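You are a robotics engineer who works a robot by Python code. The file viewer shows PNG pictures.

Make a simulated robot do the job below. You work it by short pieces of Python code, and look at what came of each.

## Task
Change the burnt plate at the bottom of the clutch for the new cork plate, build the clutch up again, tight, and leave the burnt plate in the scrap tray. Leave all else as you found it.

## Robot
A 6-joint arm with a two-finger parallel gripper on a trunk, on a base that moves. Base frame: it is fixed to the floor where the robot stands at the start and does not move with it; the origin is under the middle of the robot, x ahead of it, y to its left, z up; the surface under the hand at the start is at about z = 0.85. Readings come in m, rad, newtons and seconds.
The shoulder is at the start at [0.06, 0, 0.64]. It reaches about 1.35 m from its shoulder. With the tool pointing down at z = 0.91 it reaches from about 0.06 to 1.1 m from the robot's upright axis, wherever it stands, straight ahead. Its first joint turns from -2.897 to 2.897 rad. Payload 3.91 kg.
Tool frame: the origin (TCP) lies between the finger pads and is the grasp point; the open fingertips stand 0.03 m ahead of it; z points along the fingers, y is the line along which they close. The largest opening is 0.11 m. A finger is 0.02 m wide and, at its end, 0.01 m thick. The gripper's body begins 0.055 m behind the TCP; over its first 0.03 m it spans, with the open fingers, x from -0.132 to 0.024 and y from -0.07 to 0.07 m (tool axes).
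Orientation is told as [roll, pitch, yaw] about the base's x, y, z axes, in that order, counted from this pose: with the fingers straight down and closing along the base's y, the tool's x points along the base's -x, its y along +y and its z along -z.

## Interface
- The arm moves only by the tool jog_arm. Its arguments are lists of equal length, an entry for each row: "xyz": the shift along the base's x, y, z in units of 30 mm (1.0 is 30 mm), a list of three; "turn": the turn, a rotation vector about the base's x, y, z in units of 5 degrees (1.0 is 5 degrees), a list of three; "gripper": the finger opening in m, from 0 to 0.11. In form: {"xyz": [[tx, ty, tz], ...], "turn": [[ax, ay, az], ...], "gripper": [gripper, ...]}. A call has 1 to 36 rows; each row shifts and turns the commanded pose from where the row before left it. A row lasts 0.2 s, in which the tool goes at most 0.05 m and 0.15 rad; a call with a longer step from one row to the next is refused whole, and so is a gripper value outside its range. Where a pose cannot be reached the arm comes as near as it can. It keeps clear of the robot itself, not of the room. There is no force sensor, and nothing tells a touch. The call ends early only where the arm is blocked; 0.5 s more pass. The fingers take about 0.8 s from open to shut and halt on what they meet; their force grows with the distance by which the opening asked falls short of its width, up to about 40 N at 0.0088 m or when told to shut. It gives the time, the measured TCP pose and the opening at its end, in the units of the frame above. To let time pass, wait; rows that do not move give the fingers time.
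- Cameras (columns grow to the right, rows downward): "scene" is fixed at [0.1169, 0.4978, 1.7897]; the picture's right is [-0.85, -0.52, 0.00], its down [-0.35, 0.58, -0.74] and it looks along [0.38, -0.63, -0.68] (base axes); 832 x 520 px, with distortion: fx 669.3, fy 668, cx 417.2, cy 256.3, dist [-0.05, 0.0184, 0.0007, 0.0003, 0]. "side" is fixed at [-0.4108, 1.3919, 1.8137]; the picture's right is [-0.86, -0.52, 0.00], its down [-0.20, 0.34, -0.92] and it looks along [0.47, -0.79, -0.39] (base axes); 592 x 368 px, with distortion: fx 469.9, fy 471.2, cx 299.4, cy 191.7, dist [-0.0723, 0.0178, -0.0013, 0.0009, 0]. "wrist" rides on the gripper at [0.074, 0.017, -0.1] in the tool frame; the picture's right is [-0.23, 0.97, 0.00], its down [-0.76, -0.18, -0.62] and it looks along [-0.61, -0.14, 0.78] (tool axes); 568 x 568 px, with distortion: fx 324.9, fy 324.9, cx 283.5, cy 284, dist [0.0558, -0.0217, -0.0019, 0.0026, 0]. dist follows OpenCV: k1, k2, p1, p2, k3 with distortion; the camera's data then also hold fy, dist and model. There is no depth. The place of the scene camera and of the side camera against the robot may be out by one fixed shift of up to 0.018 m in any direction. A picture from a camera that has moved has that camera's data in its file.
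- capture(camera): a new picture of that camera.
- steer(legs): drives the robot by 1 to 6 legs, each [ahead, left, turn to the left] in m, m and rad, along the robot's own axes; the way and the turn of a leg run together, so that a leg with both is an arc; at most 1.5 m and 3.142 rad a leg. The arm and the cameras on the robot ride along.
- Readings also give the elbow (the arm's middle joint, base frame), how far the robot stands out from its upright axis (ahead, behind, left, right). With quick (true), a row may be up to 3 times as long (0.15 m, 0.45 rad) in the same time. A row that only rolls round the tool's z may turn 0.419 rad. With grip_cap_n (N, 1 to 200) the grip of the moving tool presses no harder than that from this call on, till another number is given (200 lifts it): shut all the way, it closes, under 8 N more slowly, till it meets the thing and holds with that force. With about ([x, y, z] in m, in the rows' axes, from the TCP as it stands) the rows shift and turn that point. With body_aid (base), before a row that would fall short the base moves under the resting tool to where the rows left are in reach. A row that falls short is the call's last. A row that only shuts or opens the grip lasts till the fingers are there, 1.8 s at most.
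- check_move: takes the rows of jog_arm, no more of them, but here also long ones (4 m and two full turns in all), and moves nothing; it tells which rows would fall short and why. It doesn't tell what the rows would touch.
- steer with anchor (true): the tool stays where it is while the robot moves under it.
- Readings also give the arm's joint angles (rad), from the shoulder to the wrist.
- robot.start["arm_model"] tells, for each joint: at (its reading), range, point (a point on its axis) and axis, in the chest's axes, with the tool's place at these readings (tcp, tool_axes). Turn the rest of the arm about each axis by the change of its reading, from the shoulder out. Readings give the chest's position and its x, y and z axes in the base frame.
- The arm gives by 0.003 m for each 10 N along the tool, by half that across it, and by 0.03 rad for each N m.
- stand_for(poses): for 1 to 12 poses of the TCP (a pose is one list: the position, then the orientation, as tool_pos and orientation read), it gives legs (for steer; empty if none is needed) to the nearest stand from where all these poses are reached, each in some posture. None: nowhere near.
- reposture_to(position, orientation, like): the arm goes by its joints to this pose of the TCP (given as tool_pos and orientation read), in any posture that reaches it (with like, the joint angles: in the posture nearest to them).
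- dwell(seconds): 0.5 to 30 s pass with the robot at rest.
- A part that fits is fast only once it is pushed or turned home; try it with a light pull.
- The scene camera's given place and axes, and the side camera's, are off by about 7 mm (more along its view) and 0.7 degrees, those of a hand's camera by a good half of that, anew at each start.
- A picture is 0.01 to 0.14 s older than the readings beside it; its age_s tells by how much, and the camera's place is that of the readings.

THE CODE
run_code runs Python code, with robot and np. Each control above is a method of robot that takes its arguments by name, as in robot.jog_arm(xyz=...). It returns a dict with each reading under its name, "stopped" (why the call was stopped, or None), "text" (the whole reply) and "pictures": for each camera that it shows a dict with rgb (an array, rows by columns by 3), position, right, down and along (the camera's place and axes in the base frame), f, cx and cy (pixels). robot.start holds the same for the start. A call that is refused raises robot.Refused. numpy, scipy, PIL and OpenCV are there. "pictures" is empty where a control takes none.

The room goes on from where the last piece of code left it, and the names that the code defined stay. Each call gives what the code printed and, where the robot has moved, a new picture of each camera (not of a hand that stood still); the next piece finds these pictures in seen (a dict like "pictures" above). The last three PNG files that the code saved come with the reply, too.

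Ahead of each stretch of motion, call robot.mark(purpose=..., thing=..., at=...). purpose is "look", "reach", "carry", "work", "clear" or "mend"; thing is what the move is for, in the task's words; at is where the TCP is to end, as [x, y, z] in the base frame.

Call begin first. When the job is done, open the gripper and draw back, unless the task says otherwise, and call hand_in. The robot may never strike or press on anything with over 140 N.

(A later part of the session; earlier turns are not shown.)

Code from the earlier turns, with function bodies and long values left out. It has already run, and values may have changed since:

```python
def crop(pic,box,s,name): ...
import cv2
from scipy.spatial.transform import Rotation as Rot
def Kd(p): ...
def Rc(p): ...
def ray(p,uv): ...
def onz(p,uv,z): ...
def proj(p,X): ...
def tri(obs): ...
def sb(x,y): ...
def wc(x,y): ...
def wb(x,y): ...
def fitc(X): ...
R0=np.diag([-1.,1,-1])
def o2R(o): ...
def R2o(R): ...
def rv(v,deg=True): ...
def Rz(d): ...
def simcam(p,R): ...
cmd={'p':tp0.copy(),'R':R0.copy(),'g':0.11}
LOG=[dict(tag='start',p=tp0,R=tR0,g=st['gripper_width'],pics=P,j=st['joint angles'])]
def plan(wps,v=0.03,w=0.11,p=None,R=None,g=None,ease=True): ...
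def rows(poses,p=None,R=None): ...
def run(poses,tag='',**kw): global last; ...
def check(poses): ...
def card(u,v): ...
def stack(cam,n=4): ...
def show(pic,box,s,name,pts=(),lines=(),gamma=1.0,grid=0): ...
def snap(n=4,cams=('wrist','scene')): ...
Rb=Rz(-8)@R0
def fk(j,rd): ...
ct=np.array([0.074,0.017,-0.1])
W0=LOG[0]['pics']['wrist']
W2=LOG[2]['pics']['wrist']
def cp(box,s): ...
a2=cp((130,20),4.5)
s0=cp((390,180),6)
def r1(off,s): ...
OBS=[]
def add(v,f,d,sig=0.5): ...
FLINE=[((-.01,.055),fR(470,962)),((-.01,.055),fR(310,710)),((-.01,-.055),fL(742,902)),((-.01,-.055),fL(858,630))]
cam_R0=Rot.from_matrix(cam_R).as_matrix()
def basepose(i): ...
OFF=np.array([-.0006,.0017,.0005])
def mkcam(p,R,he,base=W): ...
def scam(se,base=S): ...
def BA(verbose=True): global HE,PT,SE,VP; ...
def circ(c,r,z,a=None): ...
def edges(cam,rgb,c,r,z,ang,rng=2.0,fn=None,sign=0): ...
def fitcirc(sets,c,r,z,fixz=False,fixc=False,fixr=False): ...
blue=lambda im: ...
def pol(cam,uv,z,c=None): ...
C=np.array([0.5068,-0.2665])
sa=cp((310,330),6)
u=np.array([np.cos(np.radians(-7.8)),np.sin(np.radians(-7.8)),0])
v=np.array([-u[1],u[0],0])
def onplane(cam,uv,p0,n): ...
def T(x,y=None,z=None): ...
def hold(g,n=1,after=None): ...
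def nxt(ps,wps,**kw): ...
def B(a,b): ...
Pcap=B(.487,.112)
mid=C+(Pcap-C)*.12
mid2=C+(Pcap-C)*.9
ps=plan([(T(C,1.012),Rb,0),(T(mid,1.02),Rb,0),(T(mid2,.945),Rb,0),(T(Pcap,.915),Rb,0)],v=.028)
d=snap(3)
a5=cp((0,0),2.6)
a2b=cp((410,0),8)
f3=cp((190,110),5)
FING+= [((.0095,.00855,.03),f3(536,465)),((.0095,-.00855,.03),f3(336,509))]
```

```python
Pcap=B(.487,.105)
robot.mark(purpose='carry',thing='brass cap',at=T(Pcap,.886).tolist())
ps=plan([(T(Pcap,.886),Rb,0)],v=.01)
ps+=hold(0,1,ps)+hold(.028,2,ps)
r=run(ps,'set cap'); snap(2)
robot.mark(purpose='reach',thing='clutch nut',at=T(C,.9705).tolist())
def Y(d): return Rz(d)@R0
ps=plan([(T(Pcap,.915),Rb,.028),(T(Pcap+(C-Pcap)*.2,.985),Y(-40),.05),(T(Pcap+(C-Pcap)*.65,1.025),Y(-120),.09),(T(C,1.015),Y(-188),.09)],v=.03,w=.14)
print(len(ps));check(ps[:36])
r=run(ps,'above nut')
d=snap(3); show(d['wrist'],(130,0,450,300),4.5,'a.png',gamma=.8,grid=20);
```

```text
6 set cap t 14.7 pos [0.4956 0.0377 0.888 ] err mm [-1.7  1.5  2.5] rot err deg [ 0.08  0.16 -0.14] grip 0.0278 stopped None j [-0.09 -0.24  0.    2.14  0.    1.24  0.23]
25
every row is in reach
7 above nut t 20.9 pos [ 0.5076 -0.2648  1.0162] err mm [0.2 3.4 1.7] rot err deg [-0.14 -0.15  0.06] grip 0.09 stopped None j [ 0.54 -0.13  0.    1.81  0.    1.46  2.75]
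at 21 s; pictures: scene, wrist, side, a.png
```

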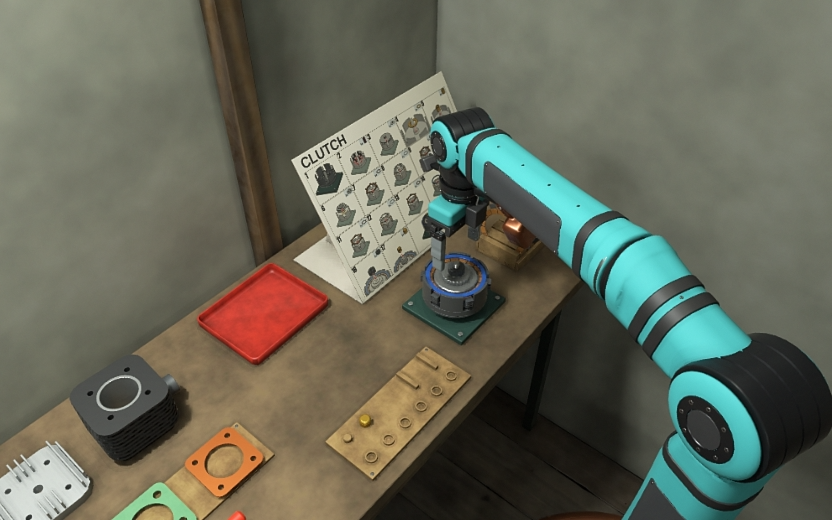

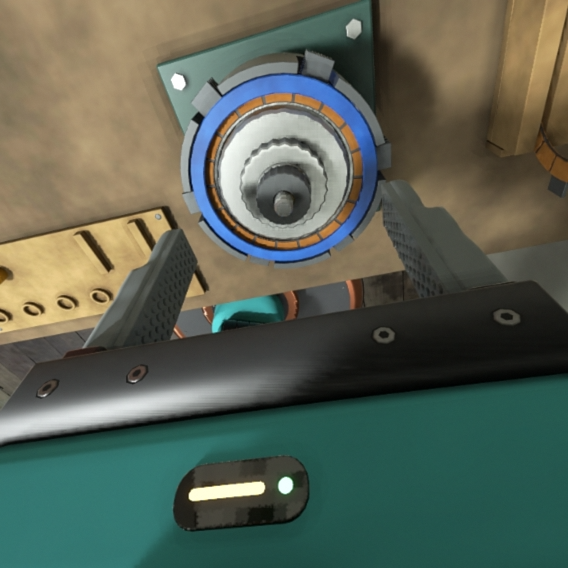

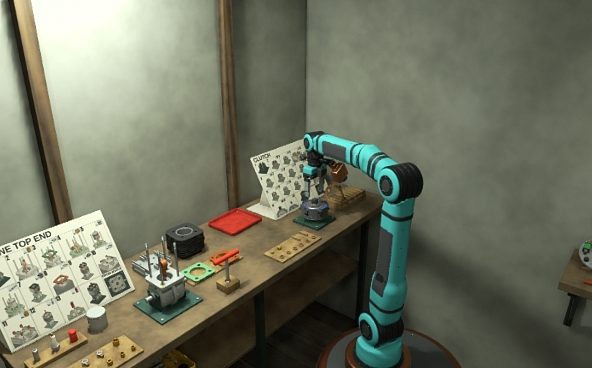

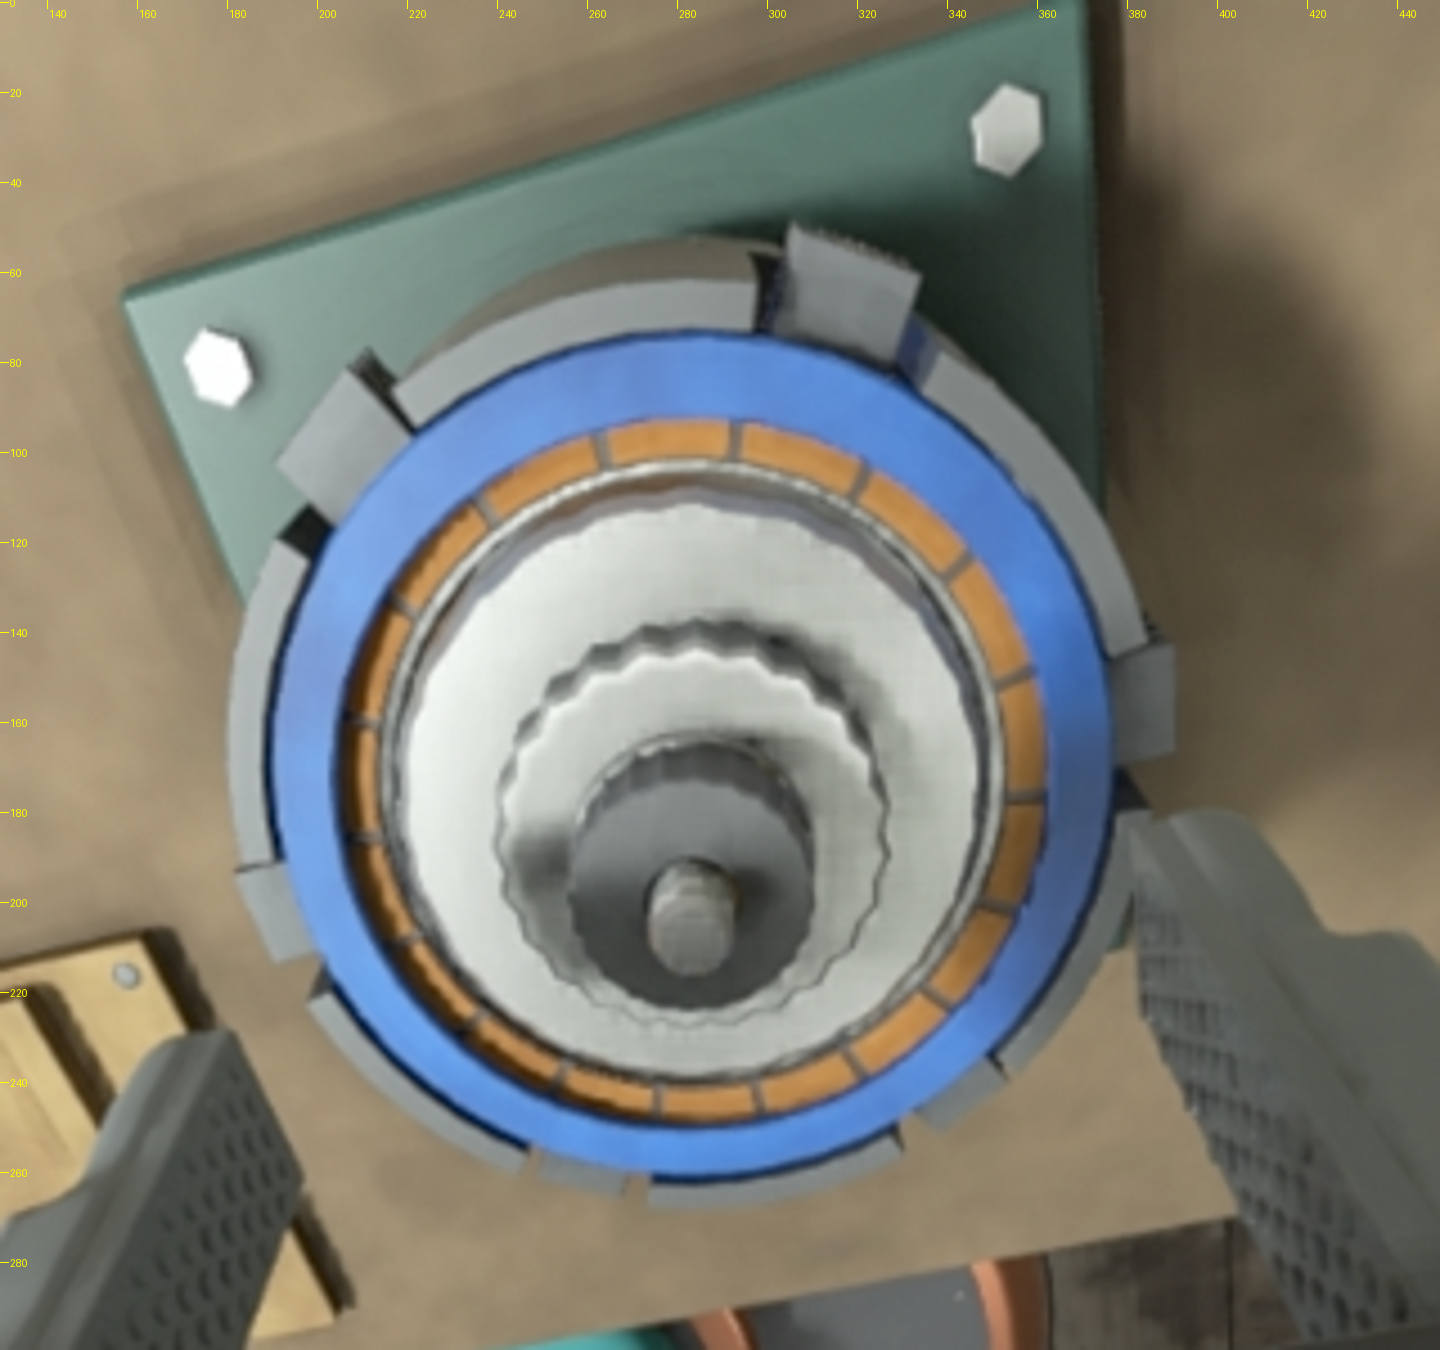

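```python
a7=cp((130,0),4.5)
add(7,a7,dict(bC=(1007,130),bD=(218,368),scr=(125,975),t4a=(276,464),t4b=(349,369),t5a=(790,229),t5b=(920,275),t6a=(1173,643),t6b=(1175,750),t1a=(1008,1080),t1b=(938,1131),t2a=(623,1196),t2b=(537,1177),t3a=(273,963),t3b=(235,871),
  w1=(1008,1078),w2=(903,1152),w3=(650,1206),w4=(523,1171),w6=(308,1005),w7=(280,539),w8=(392,392),w9=(760,284),w10=(941,351),w11=(1146,643)))
OBS[:]=[o for o in OBS if not(o[0]==7 and o[1]=='t1a')]
add(2,a2,dict(t2b=(895,157),t3a=(1133,507),t3b=(1139,605),t4b=(918,975),t5a=(625,1037),t5b=(545,1017),t6a=(298,808),t6b=(265,720),w3=(746,168),w4=(916,228),w6=(1111,660),w8=(887,988),w9=(650,1040),w10=(535,1008),w11=(332,848)))
add('S',s0,dict(bD=(123,740)),.7)
OFF=np.array([-.0007,.0021,.001])
BA()
V0=dict(VP[0],rgb=W0['rgb']);V2=dict(VP[2],rgb=W2['rgb']);V7=dict(VP[7],rgb=LOG[7]['pics']['wrist']['rgb'])
for nm,r,z,sg in (('bluein',.047,.9275,1),):
    c=C
    for it,rg in enumerate((3,2)):
        x,e=fitcirc([(V,edges(V,V['rgb'],c,r,z,range(0,360,4),rg,blue,sg)) for V in (V2,V7)],c,r,z);c,r,z=x[:2],x[2],x[3]
    print(nm,x,e)
C=x[:2].copy()
print('stud top',[onz(V7,a7(692,932),z) for z in (.958,.96,.962)])
mod=[(.0597,.930),(.0556,.930),(.047,.9275),(.042,.924),(.04,.921),(.038,.926),(.025,.935),(.0147,.950),(.0147,.939),(.005,.961),(.005,.951)]
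show(V7,(170,45,400,275),6,'a.png',lines=[proj(V7,circ(C,r,z)) for r,z in mod],gamma=.8);
```

```text
big 0 w1 [ 1.4246 -0.3456]
  big 7 w1 [ 1.8133 -0.8469]
  big 7 w6 [-4.0674  0.1562]
  big 2 w6 [-3.9202 -0.2049]
  big 2 w10 [-1.1355  0.0849]
  fing (np.float64(0.0095), 0.055, 0.03) [-0.0877  0.4291]
  fing (np.float64(-0.0095), 0.055, 0.03) [-0.4593 -0.052 ]
  fing (np.float64(0.0095), -0.055, 0.03) [ 0.5318 -0.5877]
  fing (np.float64(-0.0095), -0.055, 0.03) [ 0.076  -0.0538]
  fing (0.0095, 0.00855, 0.03) [-1.0947  0.8821]
  fing (0.0095, -0.00855, 0.03) [1.3439 0.3963]
  fline -0.007483563142382581
  fline 0.10262079864099512
  fline -0.08387675340721984
  fline -0.22542172607999933
cost 59.29168698943994 266
HE [-3.1616 -0.1873 -3.772 ] [-0.0035 -0.1433 -0.1144] sd [0.3896 0.3152 0.4386] [0.1484 0.1099 0.0761]
SE [-2.7761  2.8815 -4.594 ] [0.8495 0.2434 0.4475]
[[-0.3  0.4  0.  -0.2 -0.2  0.3]
 [-0.2 -0.  -0.2 -0.1  0.4  0.1]
 [-0.2 -0.1 -0.1  0.5 -0.2  0.1]
 [-0.2 -0.2  0.2 -0.2  0.1 -0.4]
 [ 1.4 -0.1  0.1 -0.2 -0.2  0. ]]
bA [ 0.4404 -0.3155  0.8626] [0.6 0.5 1.2]
bB [ 0.4563 -0.2006  0.8623] [0.6 0.6 1.3]
bC [ 0.5556 -0.3313  0.8617] [0.6 0.5 1.4]
bD [ 0.5713 -0.2161  0.8626] [0.6 0.7 1.8]
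bc [0.531  0.0978 0.8548] [1.5 0.7 2.5]
cBL [ 0.6521 -0.1754  0.8524] [1.3 0.8 1.8]
cBR [ 0.5956 -0.5922  0.8527] [1.3 1.4 1.7]
cap [ 0.5056 -0.2664  0.9678] [0.5 0.4 0.9]
cup3 [ 0.4372 -0.0347  0.8596] [0.6 2.4 3.6]
cup4 [0.4423 0.0054 0.8599] [0.7 1.9 4.3]
cup5 [0.448  0.0442 0.8582] [0.7 0.9 3.5]
cup6 [0.4533 0.0836 0.8585] [0.7 0.7 2.6]
dr1 [ 0.6256 -0.4102  0.8615] [1.1 0.7 1.4]
fa [ 0.6226 -0.526   0.8826] [1.3 1.1 1.6]
peg [0.5038 0.0769 0.8592] [1.4 0.7 2.9]
r1b [ 0.4982 -0.116   0.8639] [0.5 0.6 0.8]
r2a [ 0.5042 -0.0724  0.8638] [0.6 0.6 0.8]
rk1 [ 0.4507 -0.4131  0.8872] [0.6 0.6 1.2]
rk2 [ 0.5389 -0.4249  0.8873] [0.9 0.7 1.3]
scr [ 0.4918 -0.1416  0.8555] [0.5 0.5 0.8]
t1a [ 0.4497 -0.2967  0.9239] [0.5 0.4 1. ]
t1b [ 0.4445 -0.2835  0.9236] [0.5 0.4 0.9]
t2a [ 0.4512 -0.2328  0.9243] [0.5 0.4 0.9]
t2b [ 0.4595 -0.2215  0.9236] [0.5 0.5 1. ]
t3a [ 0.5079 -0.2021  0.925 ] [0.5 0.5 1. ]
t3b [ 0.5213 -0.2036  0.9236] [0.5 0.5 1. ]
t4b [ 0.5671 -0.2483  0.9249] [0.6 0.5 1. ]
t5a [ 0.561  -0.2986  0.924 ] [0.6 0.5 1.1]
t5b [ 0.5521 -0.3104  0.924 ] [0.6 0.5 1.1]
t6a [ 0.5039 -0.3302  0.9239] [0.6 0.5 1. ]
t6b [ 0.4903 -0.3282  0.9232] [0.5 0.5 1. ]
w1 [ 0.4553 -0.2976  0.9319] [0.5 0.5 1. ]
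w10 [ 0.5458 -0.3098  0.9311] [0.6 0.5 1. ]
w11 [ 0.5085 -0.3253  0.9328] [0.6 0.5 1. ]
w2 [ 0.4478 -0.2786  0.9314] [0.5 0.4 0.8]
w3 [ 0.4532 -0.2385  0.9322] [0.5 0.4 0.9]
w4 [ 0.4659 -0.2219  0.9311] [0.5 0.5 1. ]
w6 [ 0.513  -0.2152  0.956 ] [0.8 1.6 0.9]
w8 [ 0.5639 -0.2532  0.9312] [0.6 0.5 1. ]
w9 [ 0.5585 -0.2937  0.9315] [0.6 0.4 1. ]
bluein [ 0.5059 -0.2659  0.0467  0.9289] 0.1886397421116991
stud top [array([[ 0.5051, -0.2655,  0.958 ]]), array([[ 0.5059, -0.2659,  0.96  ]]), array([[ 0.5068, -0.2662,  0.962 ]])]
at 21 s; pictures: a.png
```

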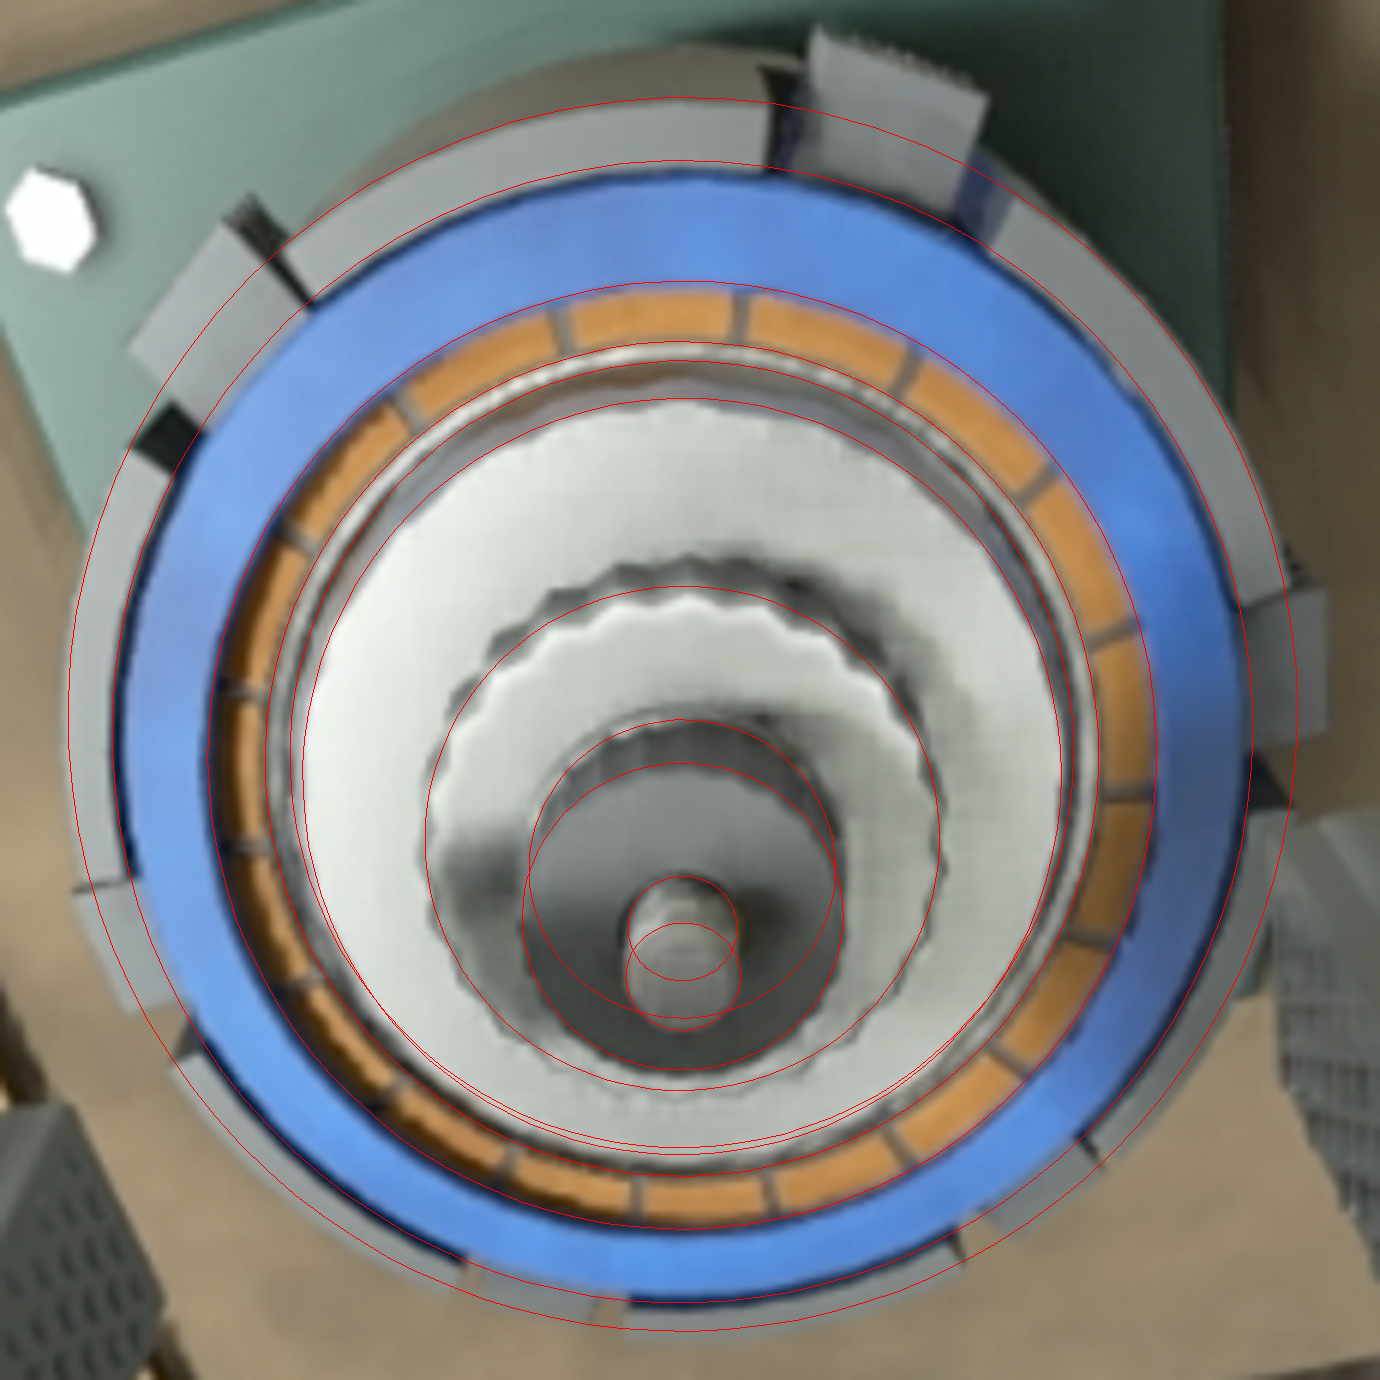

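```python
OBS[:]=[o for o in OBS if not(o[1]=='w6' or (o[0]==7 and o[1]=='w1'))]
import io,contextlib
f=io.StringIO()
with contextlib.redirect_stdout(f): BA()
print('\n'.join(l for l in f.getvalue().split('\n') if not l.startswith(('t','w','cup'))))
V0=dict(VP[0],rgb=W0['rgb']);V2=dict(VP[2],rgb=W2['rgb']);V7=dict(VP[7],rgb=LOG[7]['pics']['wrist']['rgb'])
c,r,z=C,.047,.928
for it,rg in enumerate((3,2)):
    x,e=fitcirc([(V,edges(V,V['rgb'],c,r,z,range(0,360,4),rg,blue,1)) for V in (V2,V7)],c,r,z);c,r,z=x[:2],x[2],x[3]
print(x,e);C=x[:2].copy()
def toolpose(cam):
    R=Rot.from_matrix((rv(HE[3:],False)@cam_R0).T@Rc(cam)).as_matrix().T
    return cam['position']-R@(ct+HE[:3]),R
for i in (1,2,5,7): print(i,(toolpose(VP[i])[0]-LOG[i]['cp'])*1e3)
```

```text
big 2 w10 [-1.1856  0.0833]
  fing (np.float64(0.0095), 0.055, 0.03) [-0.0594  0.3547]
  fing (np.float64(-0.0095), 0.055, 0.03) [-0.3846 -0.0628]
  fing (np.float64(0.0095), -0.055, 0.03) [ 0.5268 -0.5806]
  fing (np.float64(-0.0095), -0.055, 0.03) [ 0.0701 -0.0061]
  fing (0.0095, 0.00855, 0.03) [-1.117   0.8528]
  fing (0.0095, -0.00855, 0.03) [1.3178 0.3792]
  fline -0.14132199885297625
  fline 0.005392907311716654
  fline 0.11800548935074076
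  fline -0.12629483540253839
cost 23.583895364188443 260
HE [-3.4749 -0.0809 -3.864 ] [-0.113  -0.0805 -0.1033] sd [0.3822 0.3124 0.4184] [0.1397 0.1076 0.0759]
SE [-1.5739  3.4729 -4.5864] [0.8589 0.1774 0.4713]
[[-0.2  0.3  0.2  0.  -0.3  0.6]
 [-0.2 -0.1 -0.2 -0.2  0.4  0.1]
 [-0.  -0.1  0.1  0.3 -0.   0.2]
 [-0.2 -0.1  0.1 -0.2  0.1 -0.4]
 [ 0.8 -0.  -0.2 -0.1 -0.4 -0.5]]
bA [ 0.4402 -0.3156  0.8625] [0.5 0.5 1.2]
bB [ 0.4561 -0.2006  0.862 ] [0.5 0.6 1.2]
bC [ 0.5552 -0.3313  0.8616] [0.5 0.5 1.4]
bD [ 0.571  -0.2161  0.8626] [0.5 0.7 1.7]
bc [0.531  0.0978 0.8546] [1.5 0.7 2.5]
cBL [ 0.6521 -0.1754  0.852 ] [1.3 0.8 1.8]
cBR [ 0.5952 -0.5924  0.8527] [1.2 1.4 1.7]
cap [ 0.5058 -0.2664  0.9676] [0.5 0.4 0.9]
dr1 [ 0.6254 -0.4104  0.8612] [1.1 0.7 1.4]
fa [ 0.6223 -0.5262  0.8824] [1.3 1.  1.6]
peg [0.5038 0.0769 0.8591] [1.4 0.7 2.9]
r1b [ 0.4981 -0.116   0.8638] [0.5 0.6 0.8]
r2a [ 0.5041 -0.0724  0.8638] [0.5 0.6 0.8]
rk1 [ 0.4505 -0.4133  0.8873] [0.6 0.6 1.2]
rk2 [ 0.5388 -0.4251  0.8871] [0.8 0.7 1.3]
scr [ 0.4917 -0.1415  0.8554] [0.5 0.5 0.8]

[ 0.5057 -0.2659  0.0465  0.9295] 0.1934252436863077
1 [-1.315   2.1748  0.5827]
2 [-0.8073  2.1815  1.2614]
5 [-0.9871  2.0836  1.3355]
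7 [0.4363 2.3919 1.1504]
at 21 s; pictures: none, as the robot has not moved
```

```python
CN=C+[-.0004,-.0001]
robot.mark(purpose='reach',thing='clutch nut',at=T(CN,.9715).tolist())
ps=plan([(T(CN,.9715),Y(-188),.048)],v=.014); ps+=hold(0,1,ps)
r=run(ps,'grip nut'); d=snap(2); show(d['wrist'],(190,110,400,320),5,'a.png',gamma=.7)
def roll(y0,y1,p,g,step=18,lead=(4,8,12),tail=(9,)):
    s=np.sign(y1-y0);rest=abs(y1-y0)-sum(lead)-sum(tail);n=max(1,int(np.ceil(rest/step)))
    return [(p.copy(),Y(y0+s*a),g) for a in np.cumsum(list(lead)+[rest/n]*n+list(tail))]
robot.mark(purpose='work',thing='clutch nut',at=T(CN,.9715).tolist())
r=run(roll(-188,136,cmd['p'],0),'unscrew 1'); d=snap(2); show(d['wrist'],(190,110,400,320),5,'b.png',gamma=.7)
show(d['scene'],(400,200,520,330),8,'c.png',gamma=.7);
```

```text
8 grip nut t 22.9 pos [ 0.506  -0.2653  0.9719] err mm [-0.   2.8  1.4] rot err deg [ 0.08  0.16 -0.11] grip 0.0289 stopped None j [ 0.54 -0.13  0.    1.88  0.    1.39  2.74]
9 unscrew 1 t 27.6 pos [ 0.5059 -0.2661  0.9731] err mm [-0.1  2.   2.6] rot err deg [-0.16 -0.08  0.02] grip 0.0288 stopped None j [ 0.54 -0.13  0.    1.88 -0.    1.38 -2.91]
at 28 s; pictures: scene, wrist, side, a.png, b.png, c.png
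```

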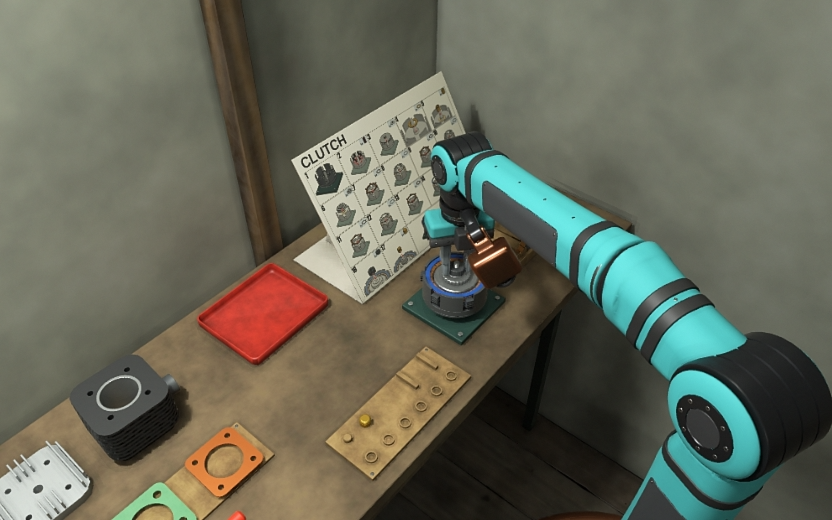

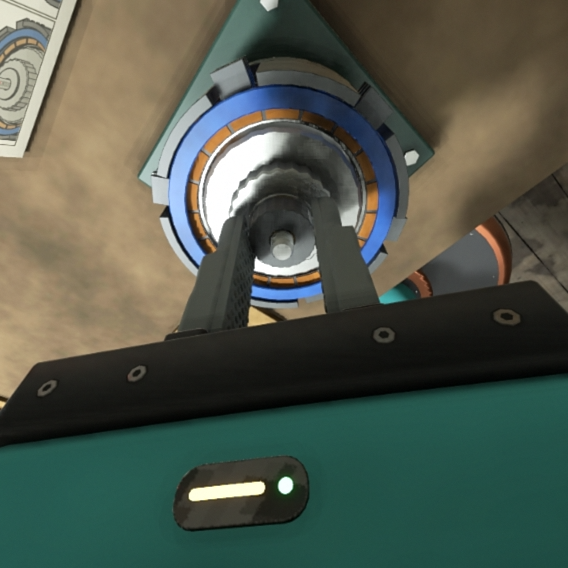

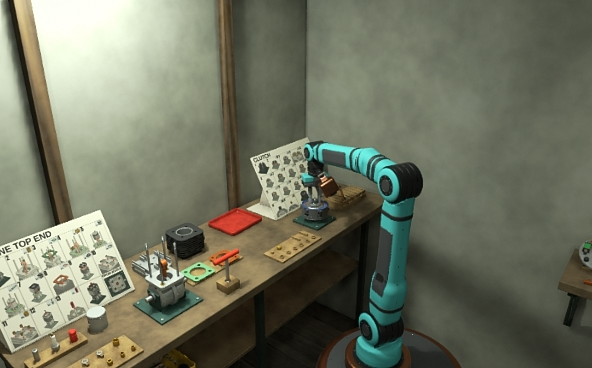

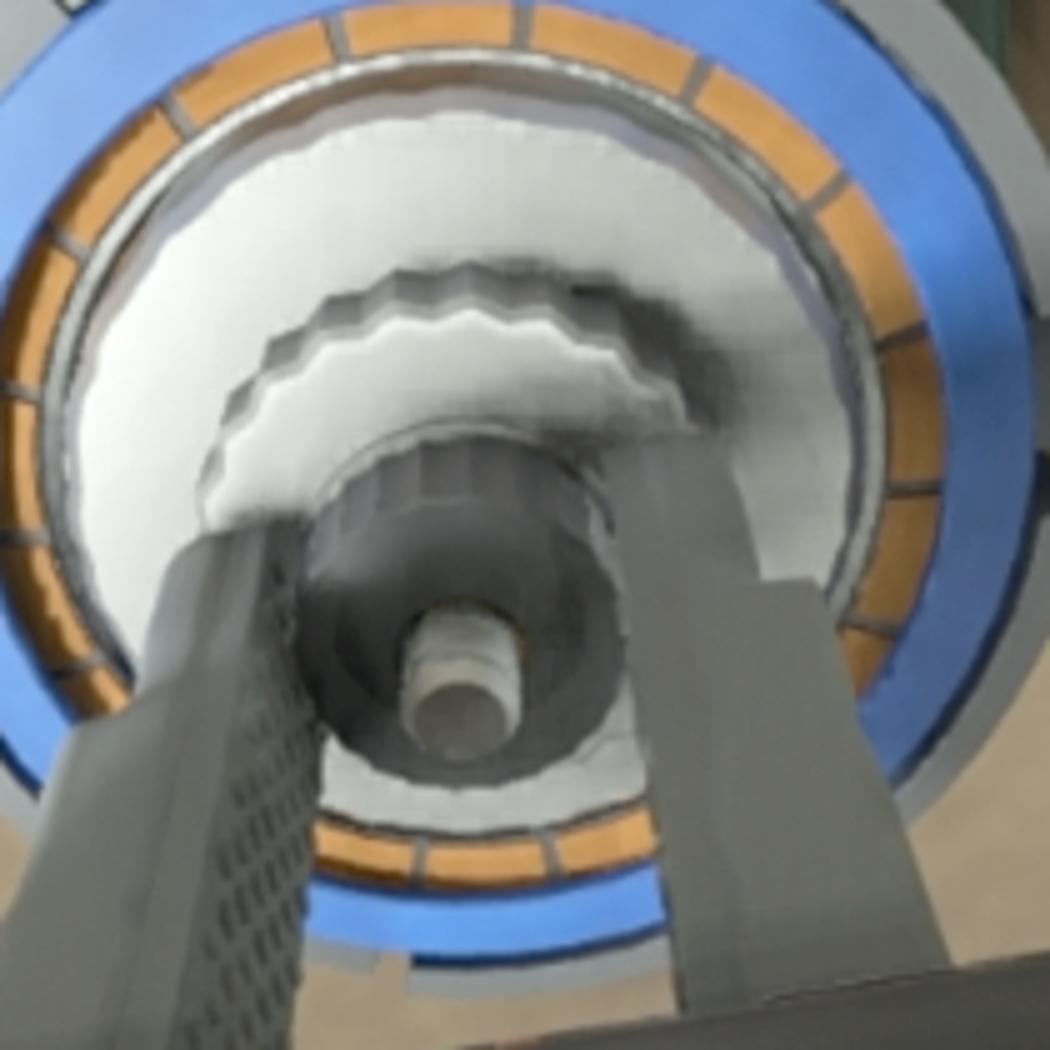

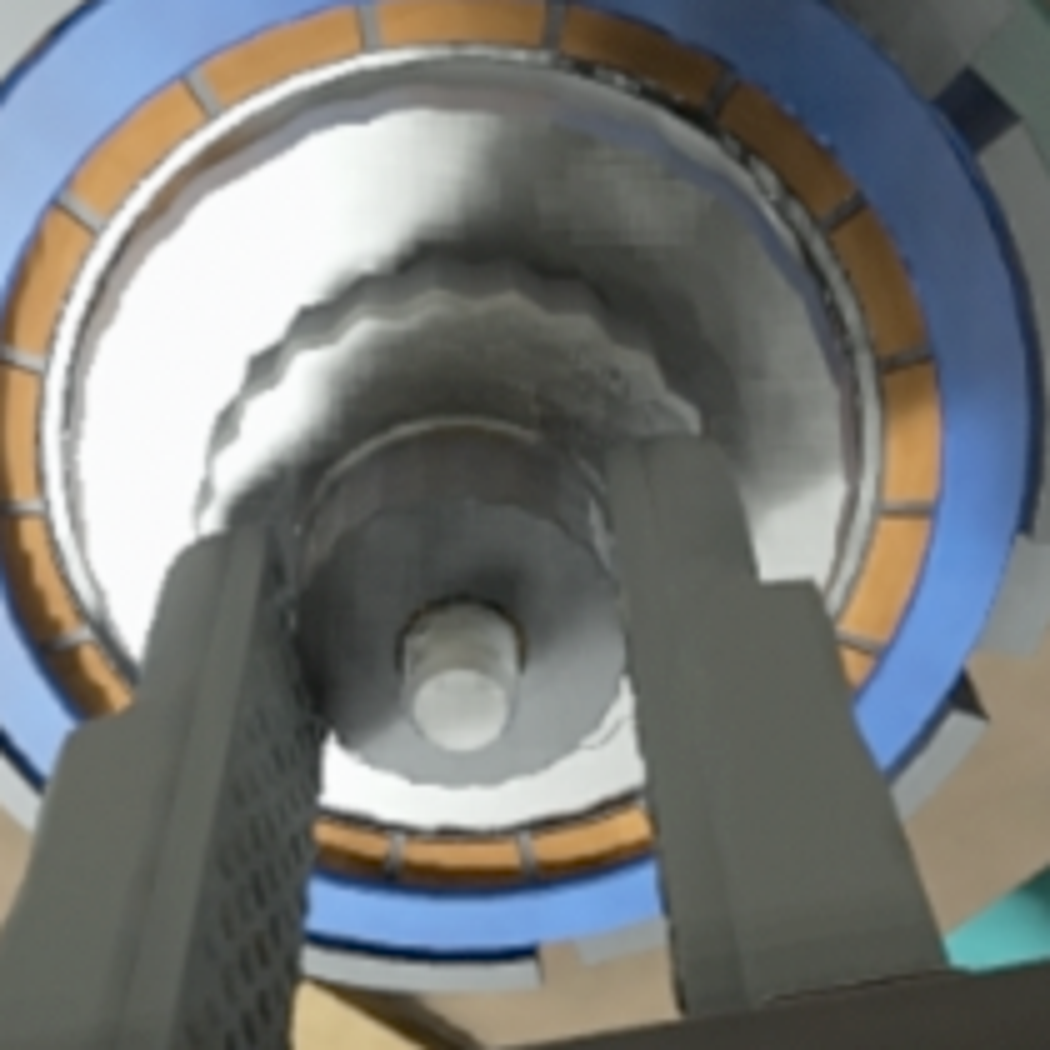

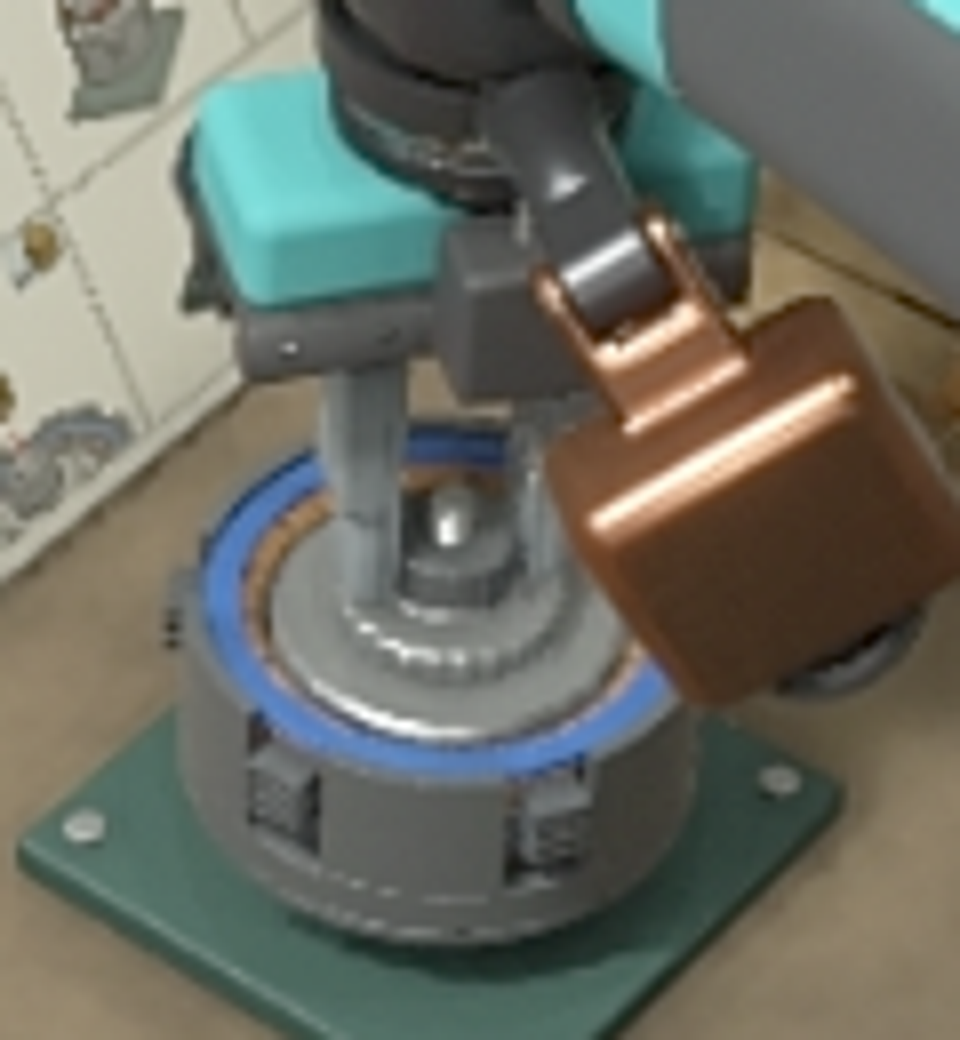

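```python
def shift(a,b,box):
    f=lambda im:cv2.cvtColor(im['rgb'][box[1]:box[3],box[0]:box[2]],cv2.COLOR_RGB2GRAY).astype(np.float32)
    M=np.eye(2,3,dtype=np.float32)
    try: cc,M=cv2.findTransformECC(f(a),f(b),M,cv2.MOTION_TRANSLATION,(3,100,1e-6),None,3)
    except Exception as e: return None
    return M[:,2].round(2),round(cc,3)
def fkz(i): return fk(LOG[i]['j'],robot.start)[0]
r=run(plan([(T(CN,.9765),None,0)],v=.0025,ease=False),'pull nut'); d=snap(2)
print([ (fkz(i)-LOG[i]['cp']).round(4) for i in (7,8,9,10)])
a,b=LOG[9]['pics']['wrist'],LOG[10]['pics']['wrist']
print('clutch',shift(a,b,(200,40,380,130)),'nut',shift(a,b,(262,203,304,224)))
show(d['wrist'],(190,110,400,320),5,'b.png',gamma=.7);
```

```text
10 pull nut t 28.3 pos [ 0.5059 -0.2661  0.9731] err mm [-0.1  2.  -2.4] rot err deg [-0.16 -0.08  0.02] grip 0.0288 stopped None j [ 0.54 -0.13  0.    1.88 -0.    1.38 -2.91]
[array([-0.0022,  0.0023,  0.003 ]), array([-0.0024,  0.0018,  0.0022]), array([-0.0027,  0.0016,  0.0038]), array([-0.0027,  0.0016, -0.0012])]
clutch (array([ 0.05, -0.03], dtype=float32), 1.0) nut (array([-0.1 ,  0.05], dtype=float32), 0.975)
at 28 s; pictures: scene, wrist, side, b.png
```

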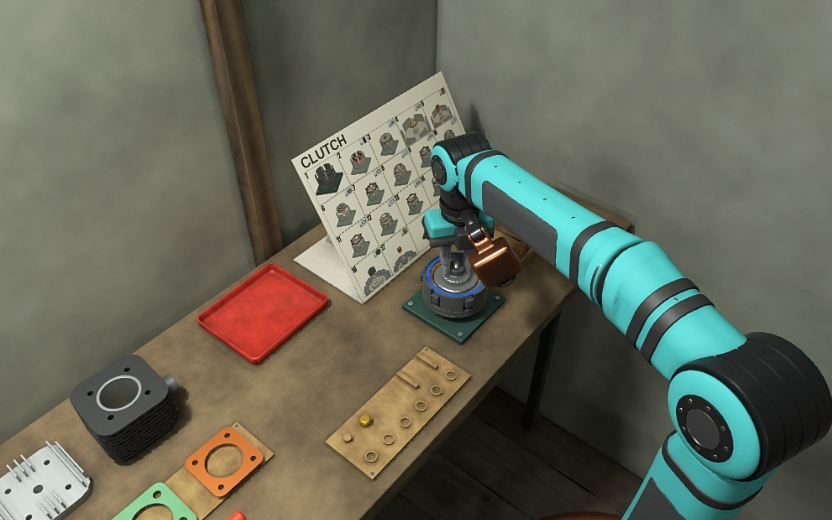

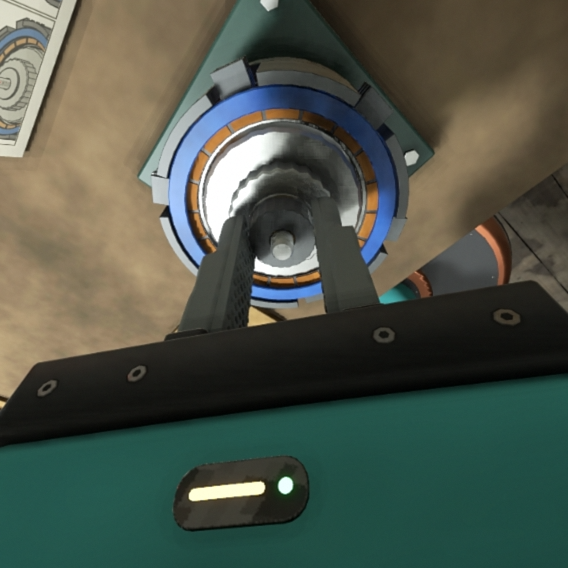

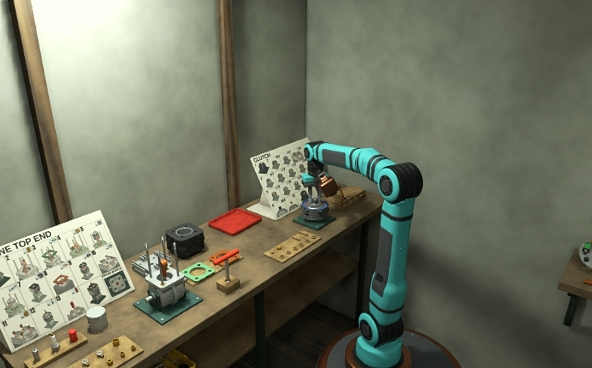

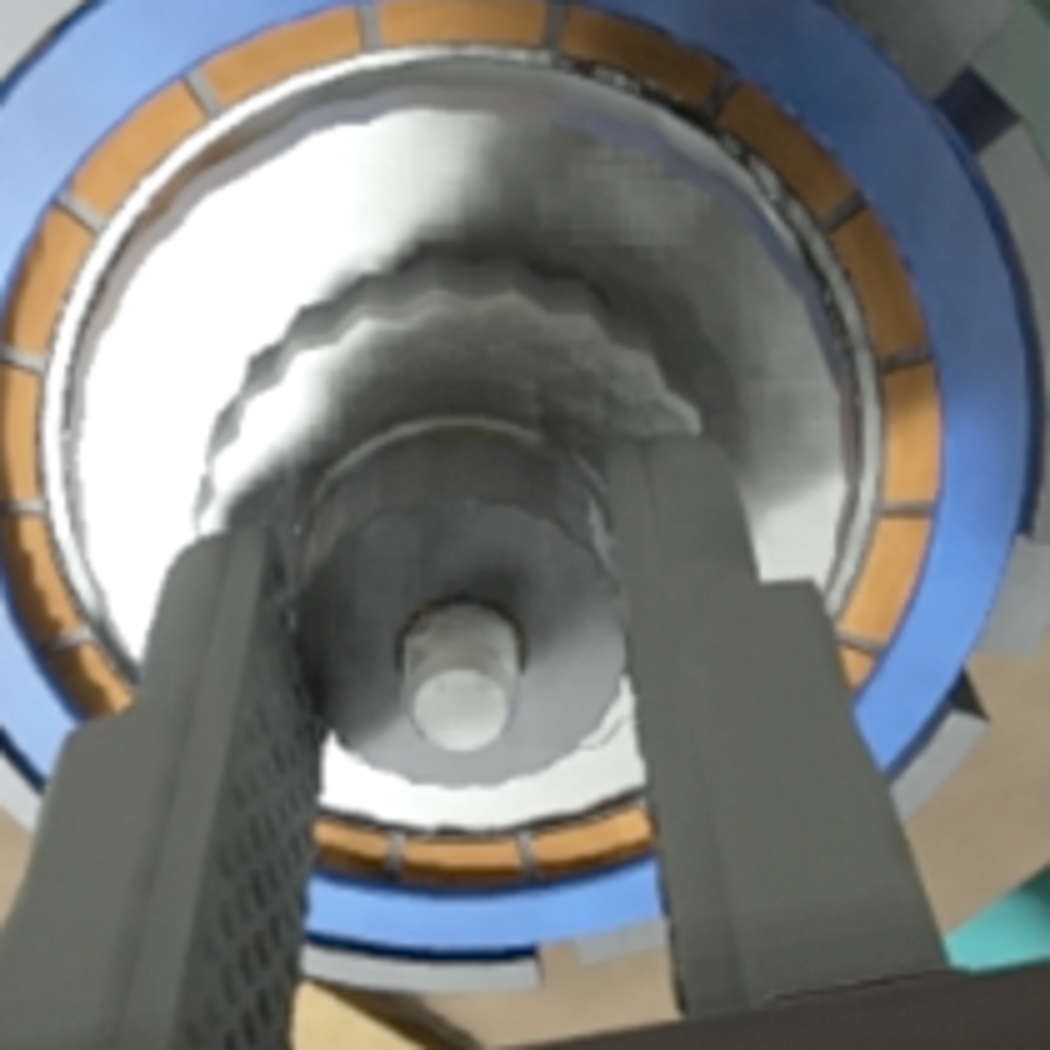

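```python
def unscrew(zg,tag):
    p=T(CN,zg);q=T(CN,zg+.005)
    ps=[(p,Y(136),0),(p,Y(136),.042)]+roll(136,-188,p,.042,step=23,lead=(12,),tail=(12,))+[(p,Y(-188),0)]
    run(ps,tag+' regrip')
    ps=[((p+q)/2,Y(-182),0),(q,Y(-174),0)]+roll(-174,136,q,0,step=22,lead=(14,),tail=(11,))
    run(ps,tag); snap(2)
    print('rise mm',(fkz(-1)-fkz(-2))*1e3)
unscrew(.9728,'unscrew 2')
show(LOG[-1]['pics']['wrist'],(190,110,400,320),5,'b.png',gamma=.7);
print(shift(LOG[9]['pics']['wrist'],LOG[-1]['pics']['wrist'],(200,40,380,130)))
```

```text
11 unscrew 2 regrip t 33.1 pos [ 0.5063 -0.2658  0.9731] err mm [0.3 2.3 1.3] rot err deg [0.02 0.11 0.06] grip 0.0283 stopped None j [ 0.54 -0.13  0.    1.88  0.    1.39  2.74]
12 unscrew 2 t 36.9 pos [ 0.5063 -0.2667  0.9748] err mm [ 0.3  1.4 -2. ] rot err deg [-0.04  0.12  0.13] grip 0.0283 stopped None j [ 0.54 -0.13  0.    1.88 -0.    1.39 -2.91]
rise mm [-0.3138  0.6546  1.5814]
(array([ 0.47, -1.21], dtype=float32), 0.994)
at 37 s; pictures: scene, wrist, side, b.png
```

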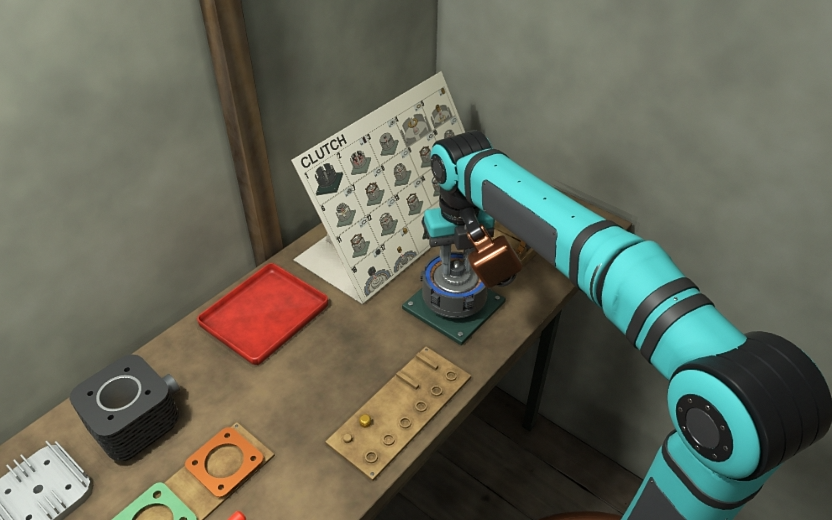

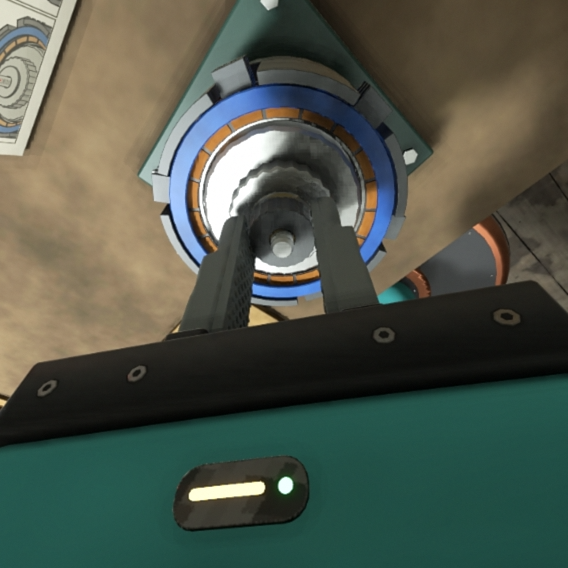

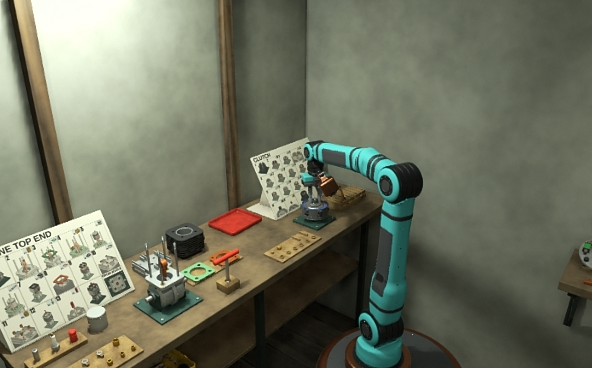

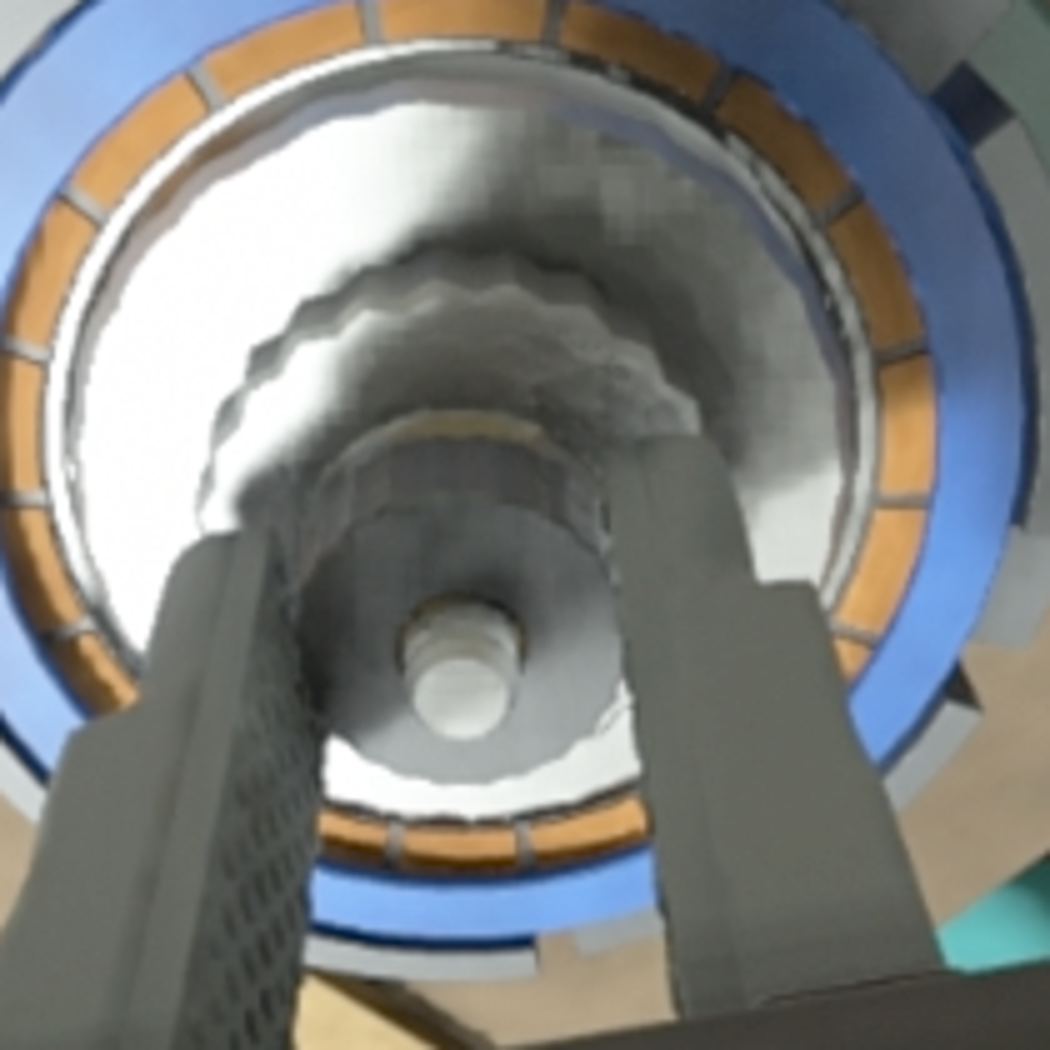

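```python
zg=.9742;nstroke=2
for k in range(3):
    nstroke+=1
    unscrew(zg,'unscrew %d'%nstroke)
    rise=(fkz(-1)-fkz(-2))[2]
    if rise>.0033 or last['stopped']: break
    zg+=.0014
print(nstroke,zg)
show(LOG[-1]['pics']['wrist'],(190,110,400,320),5,'b.png',gamma=.7);
```

```text
13 unscrew 3 regrip t 41.6 pos [ 0.5065 -0.2664  0.9747] err mm [0.5 1.7 1.5] rot err deg [-0.1   0.13 -0.23] grip 0.027 stopped None j [ 0.54 -0.13  0.    1.88 -0.    1.39  2.75]
14 unscrew 3 t 45.5 pos [ 0.5052 -0.2652  0.9746] err mm [-0.8  2.9 -3.6] rot err deg [ 0.   -0.16 -0.09] grip 0.027 stopped None j [ 0.54 -0.13  0.    1.88  0.    1.39 -2.91]
rise mm [0.2439 0.2925 2.1289]
15 unscrew 4 regrip t 51.1 pos [ 0.5062 -0.2649  0.9763] err mm [0.2 3.2 1.7] rot err deg [0.19 0.09 0.12] grip 0.028 stopped None j [ 0.54 -0.13  0.    1.88  0.    1.4   2.74]
16 unscrew 4 t 55.1 pos [ 0.5055 -0.2666  0.9762] err mm [-0.5  1.5 -3.4] rot err deg [ 0.08 -0.08  0.02] grip 0.027 stopped None j [ 0.54 -0.13  0.    1.88  0.    1.39 -2.91]
rise mm [-1.1608  0.5299  2.5844]
17 unscrew 5 regrip t 60.1 pos [ 0.5056 -0.2663  0.9773] err mm [-0.4  1.8  1.3] rot err deg [-0.05  0.06 -0.34] grip 0.0284 stopped None j [ 0.54 -0.13  0.    1.87  0.    1.4   2.75]
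18 unscrew 5 t 64.6 pos [ 0.5057 -0.2654  0.9825] err mm [-0.3  2.7  1.5] rot err deg [-0.    0.16 -0.15] grip 0.0266 stopped None j [ 0.54 -0.13  0.    1.87  0.    1.4  -2.91]
rise mm [0.4086 0.3263 4.3768]
5 0.9769999999999999
at 65 s; pictures: scene, wrist, side, b.png
```

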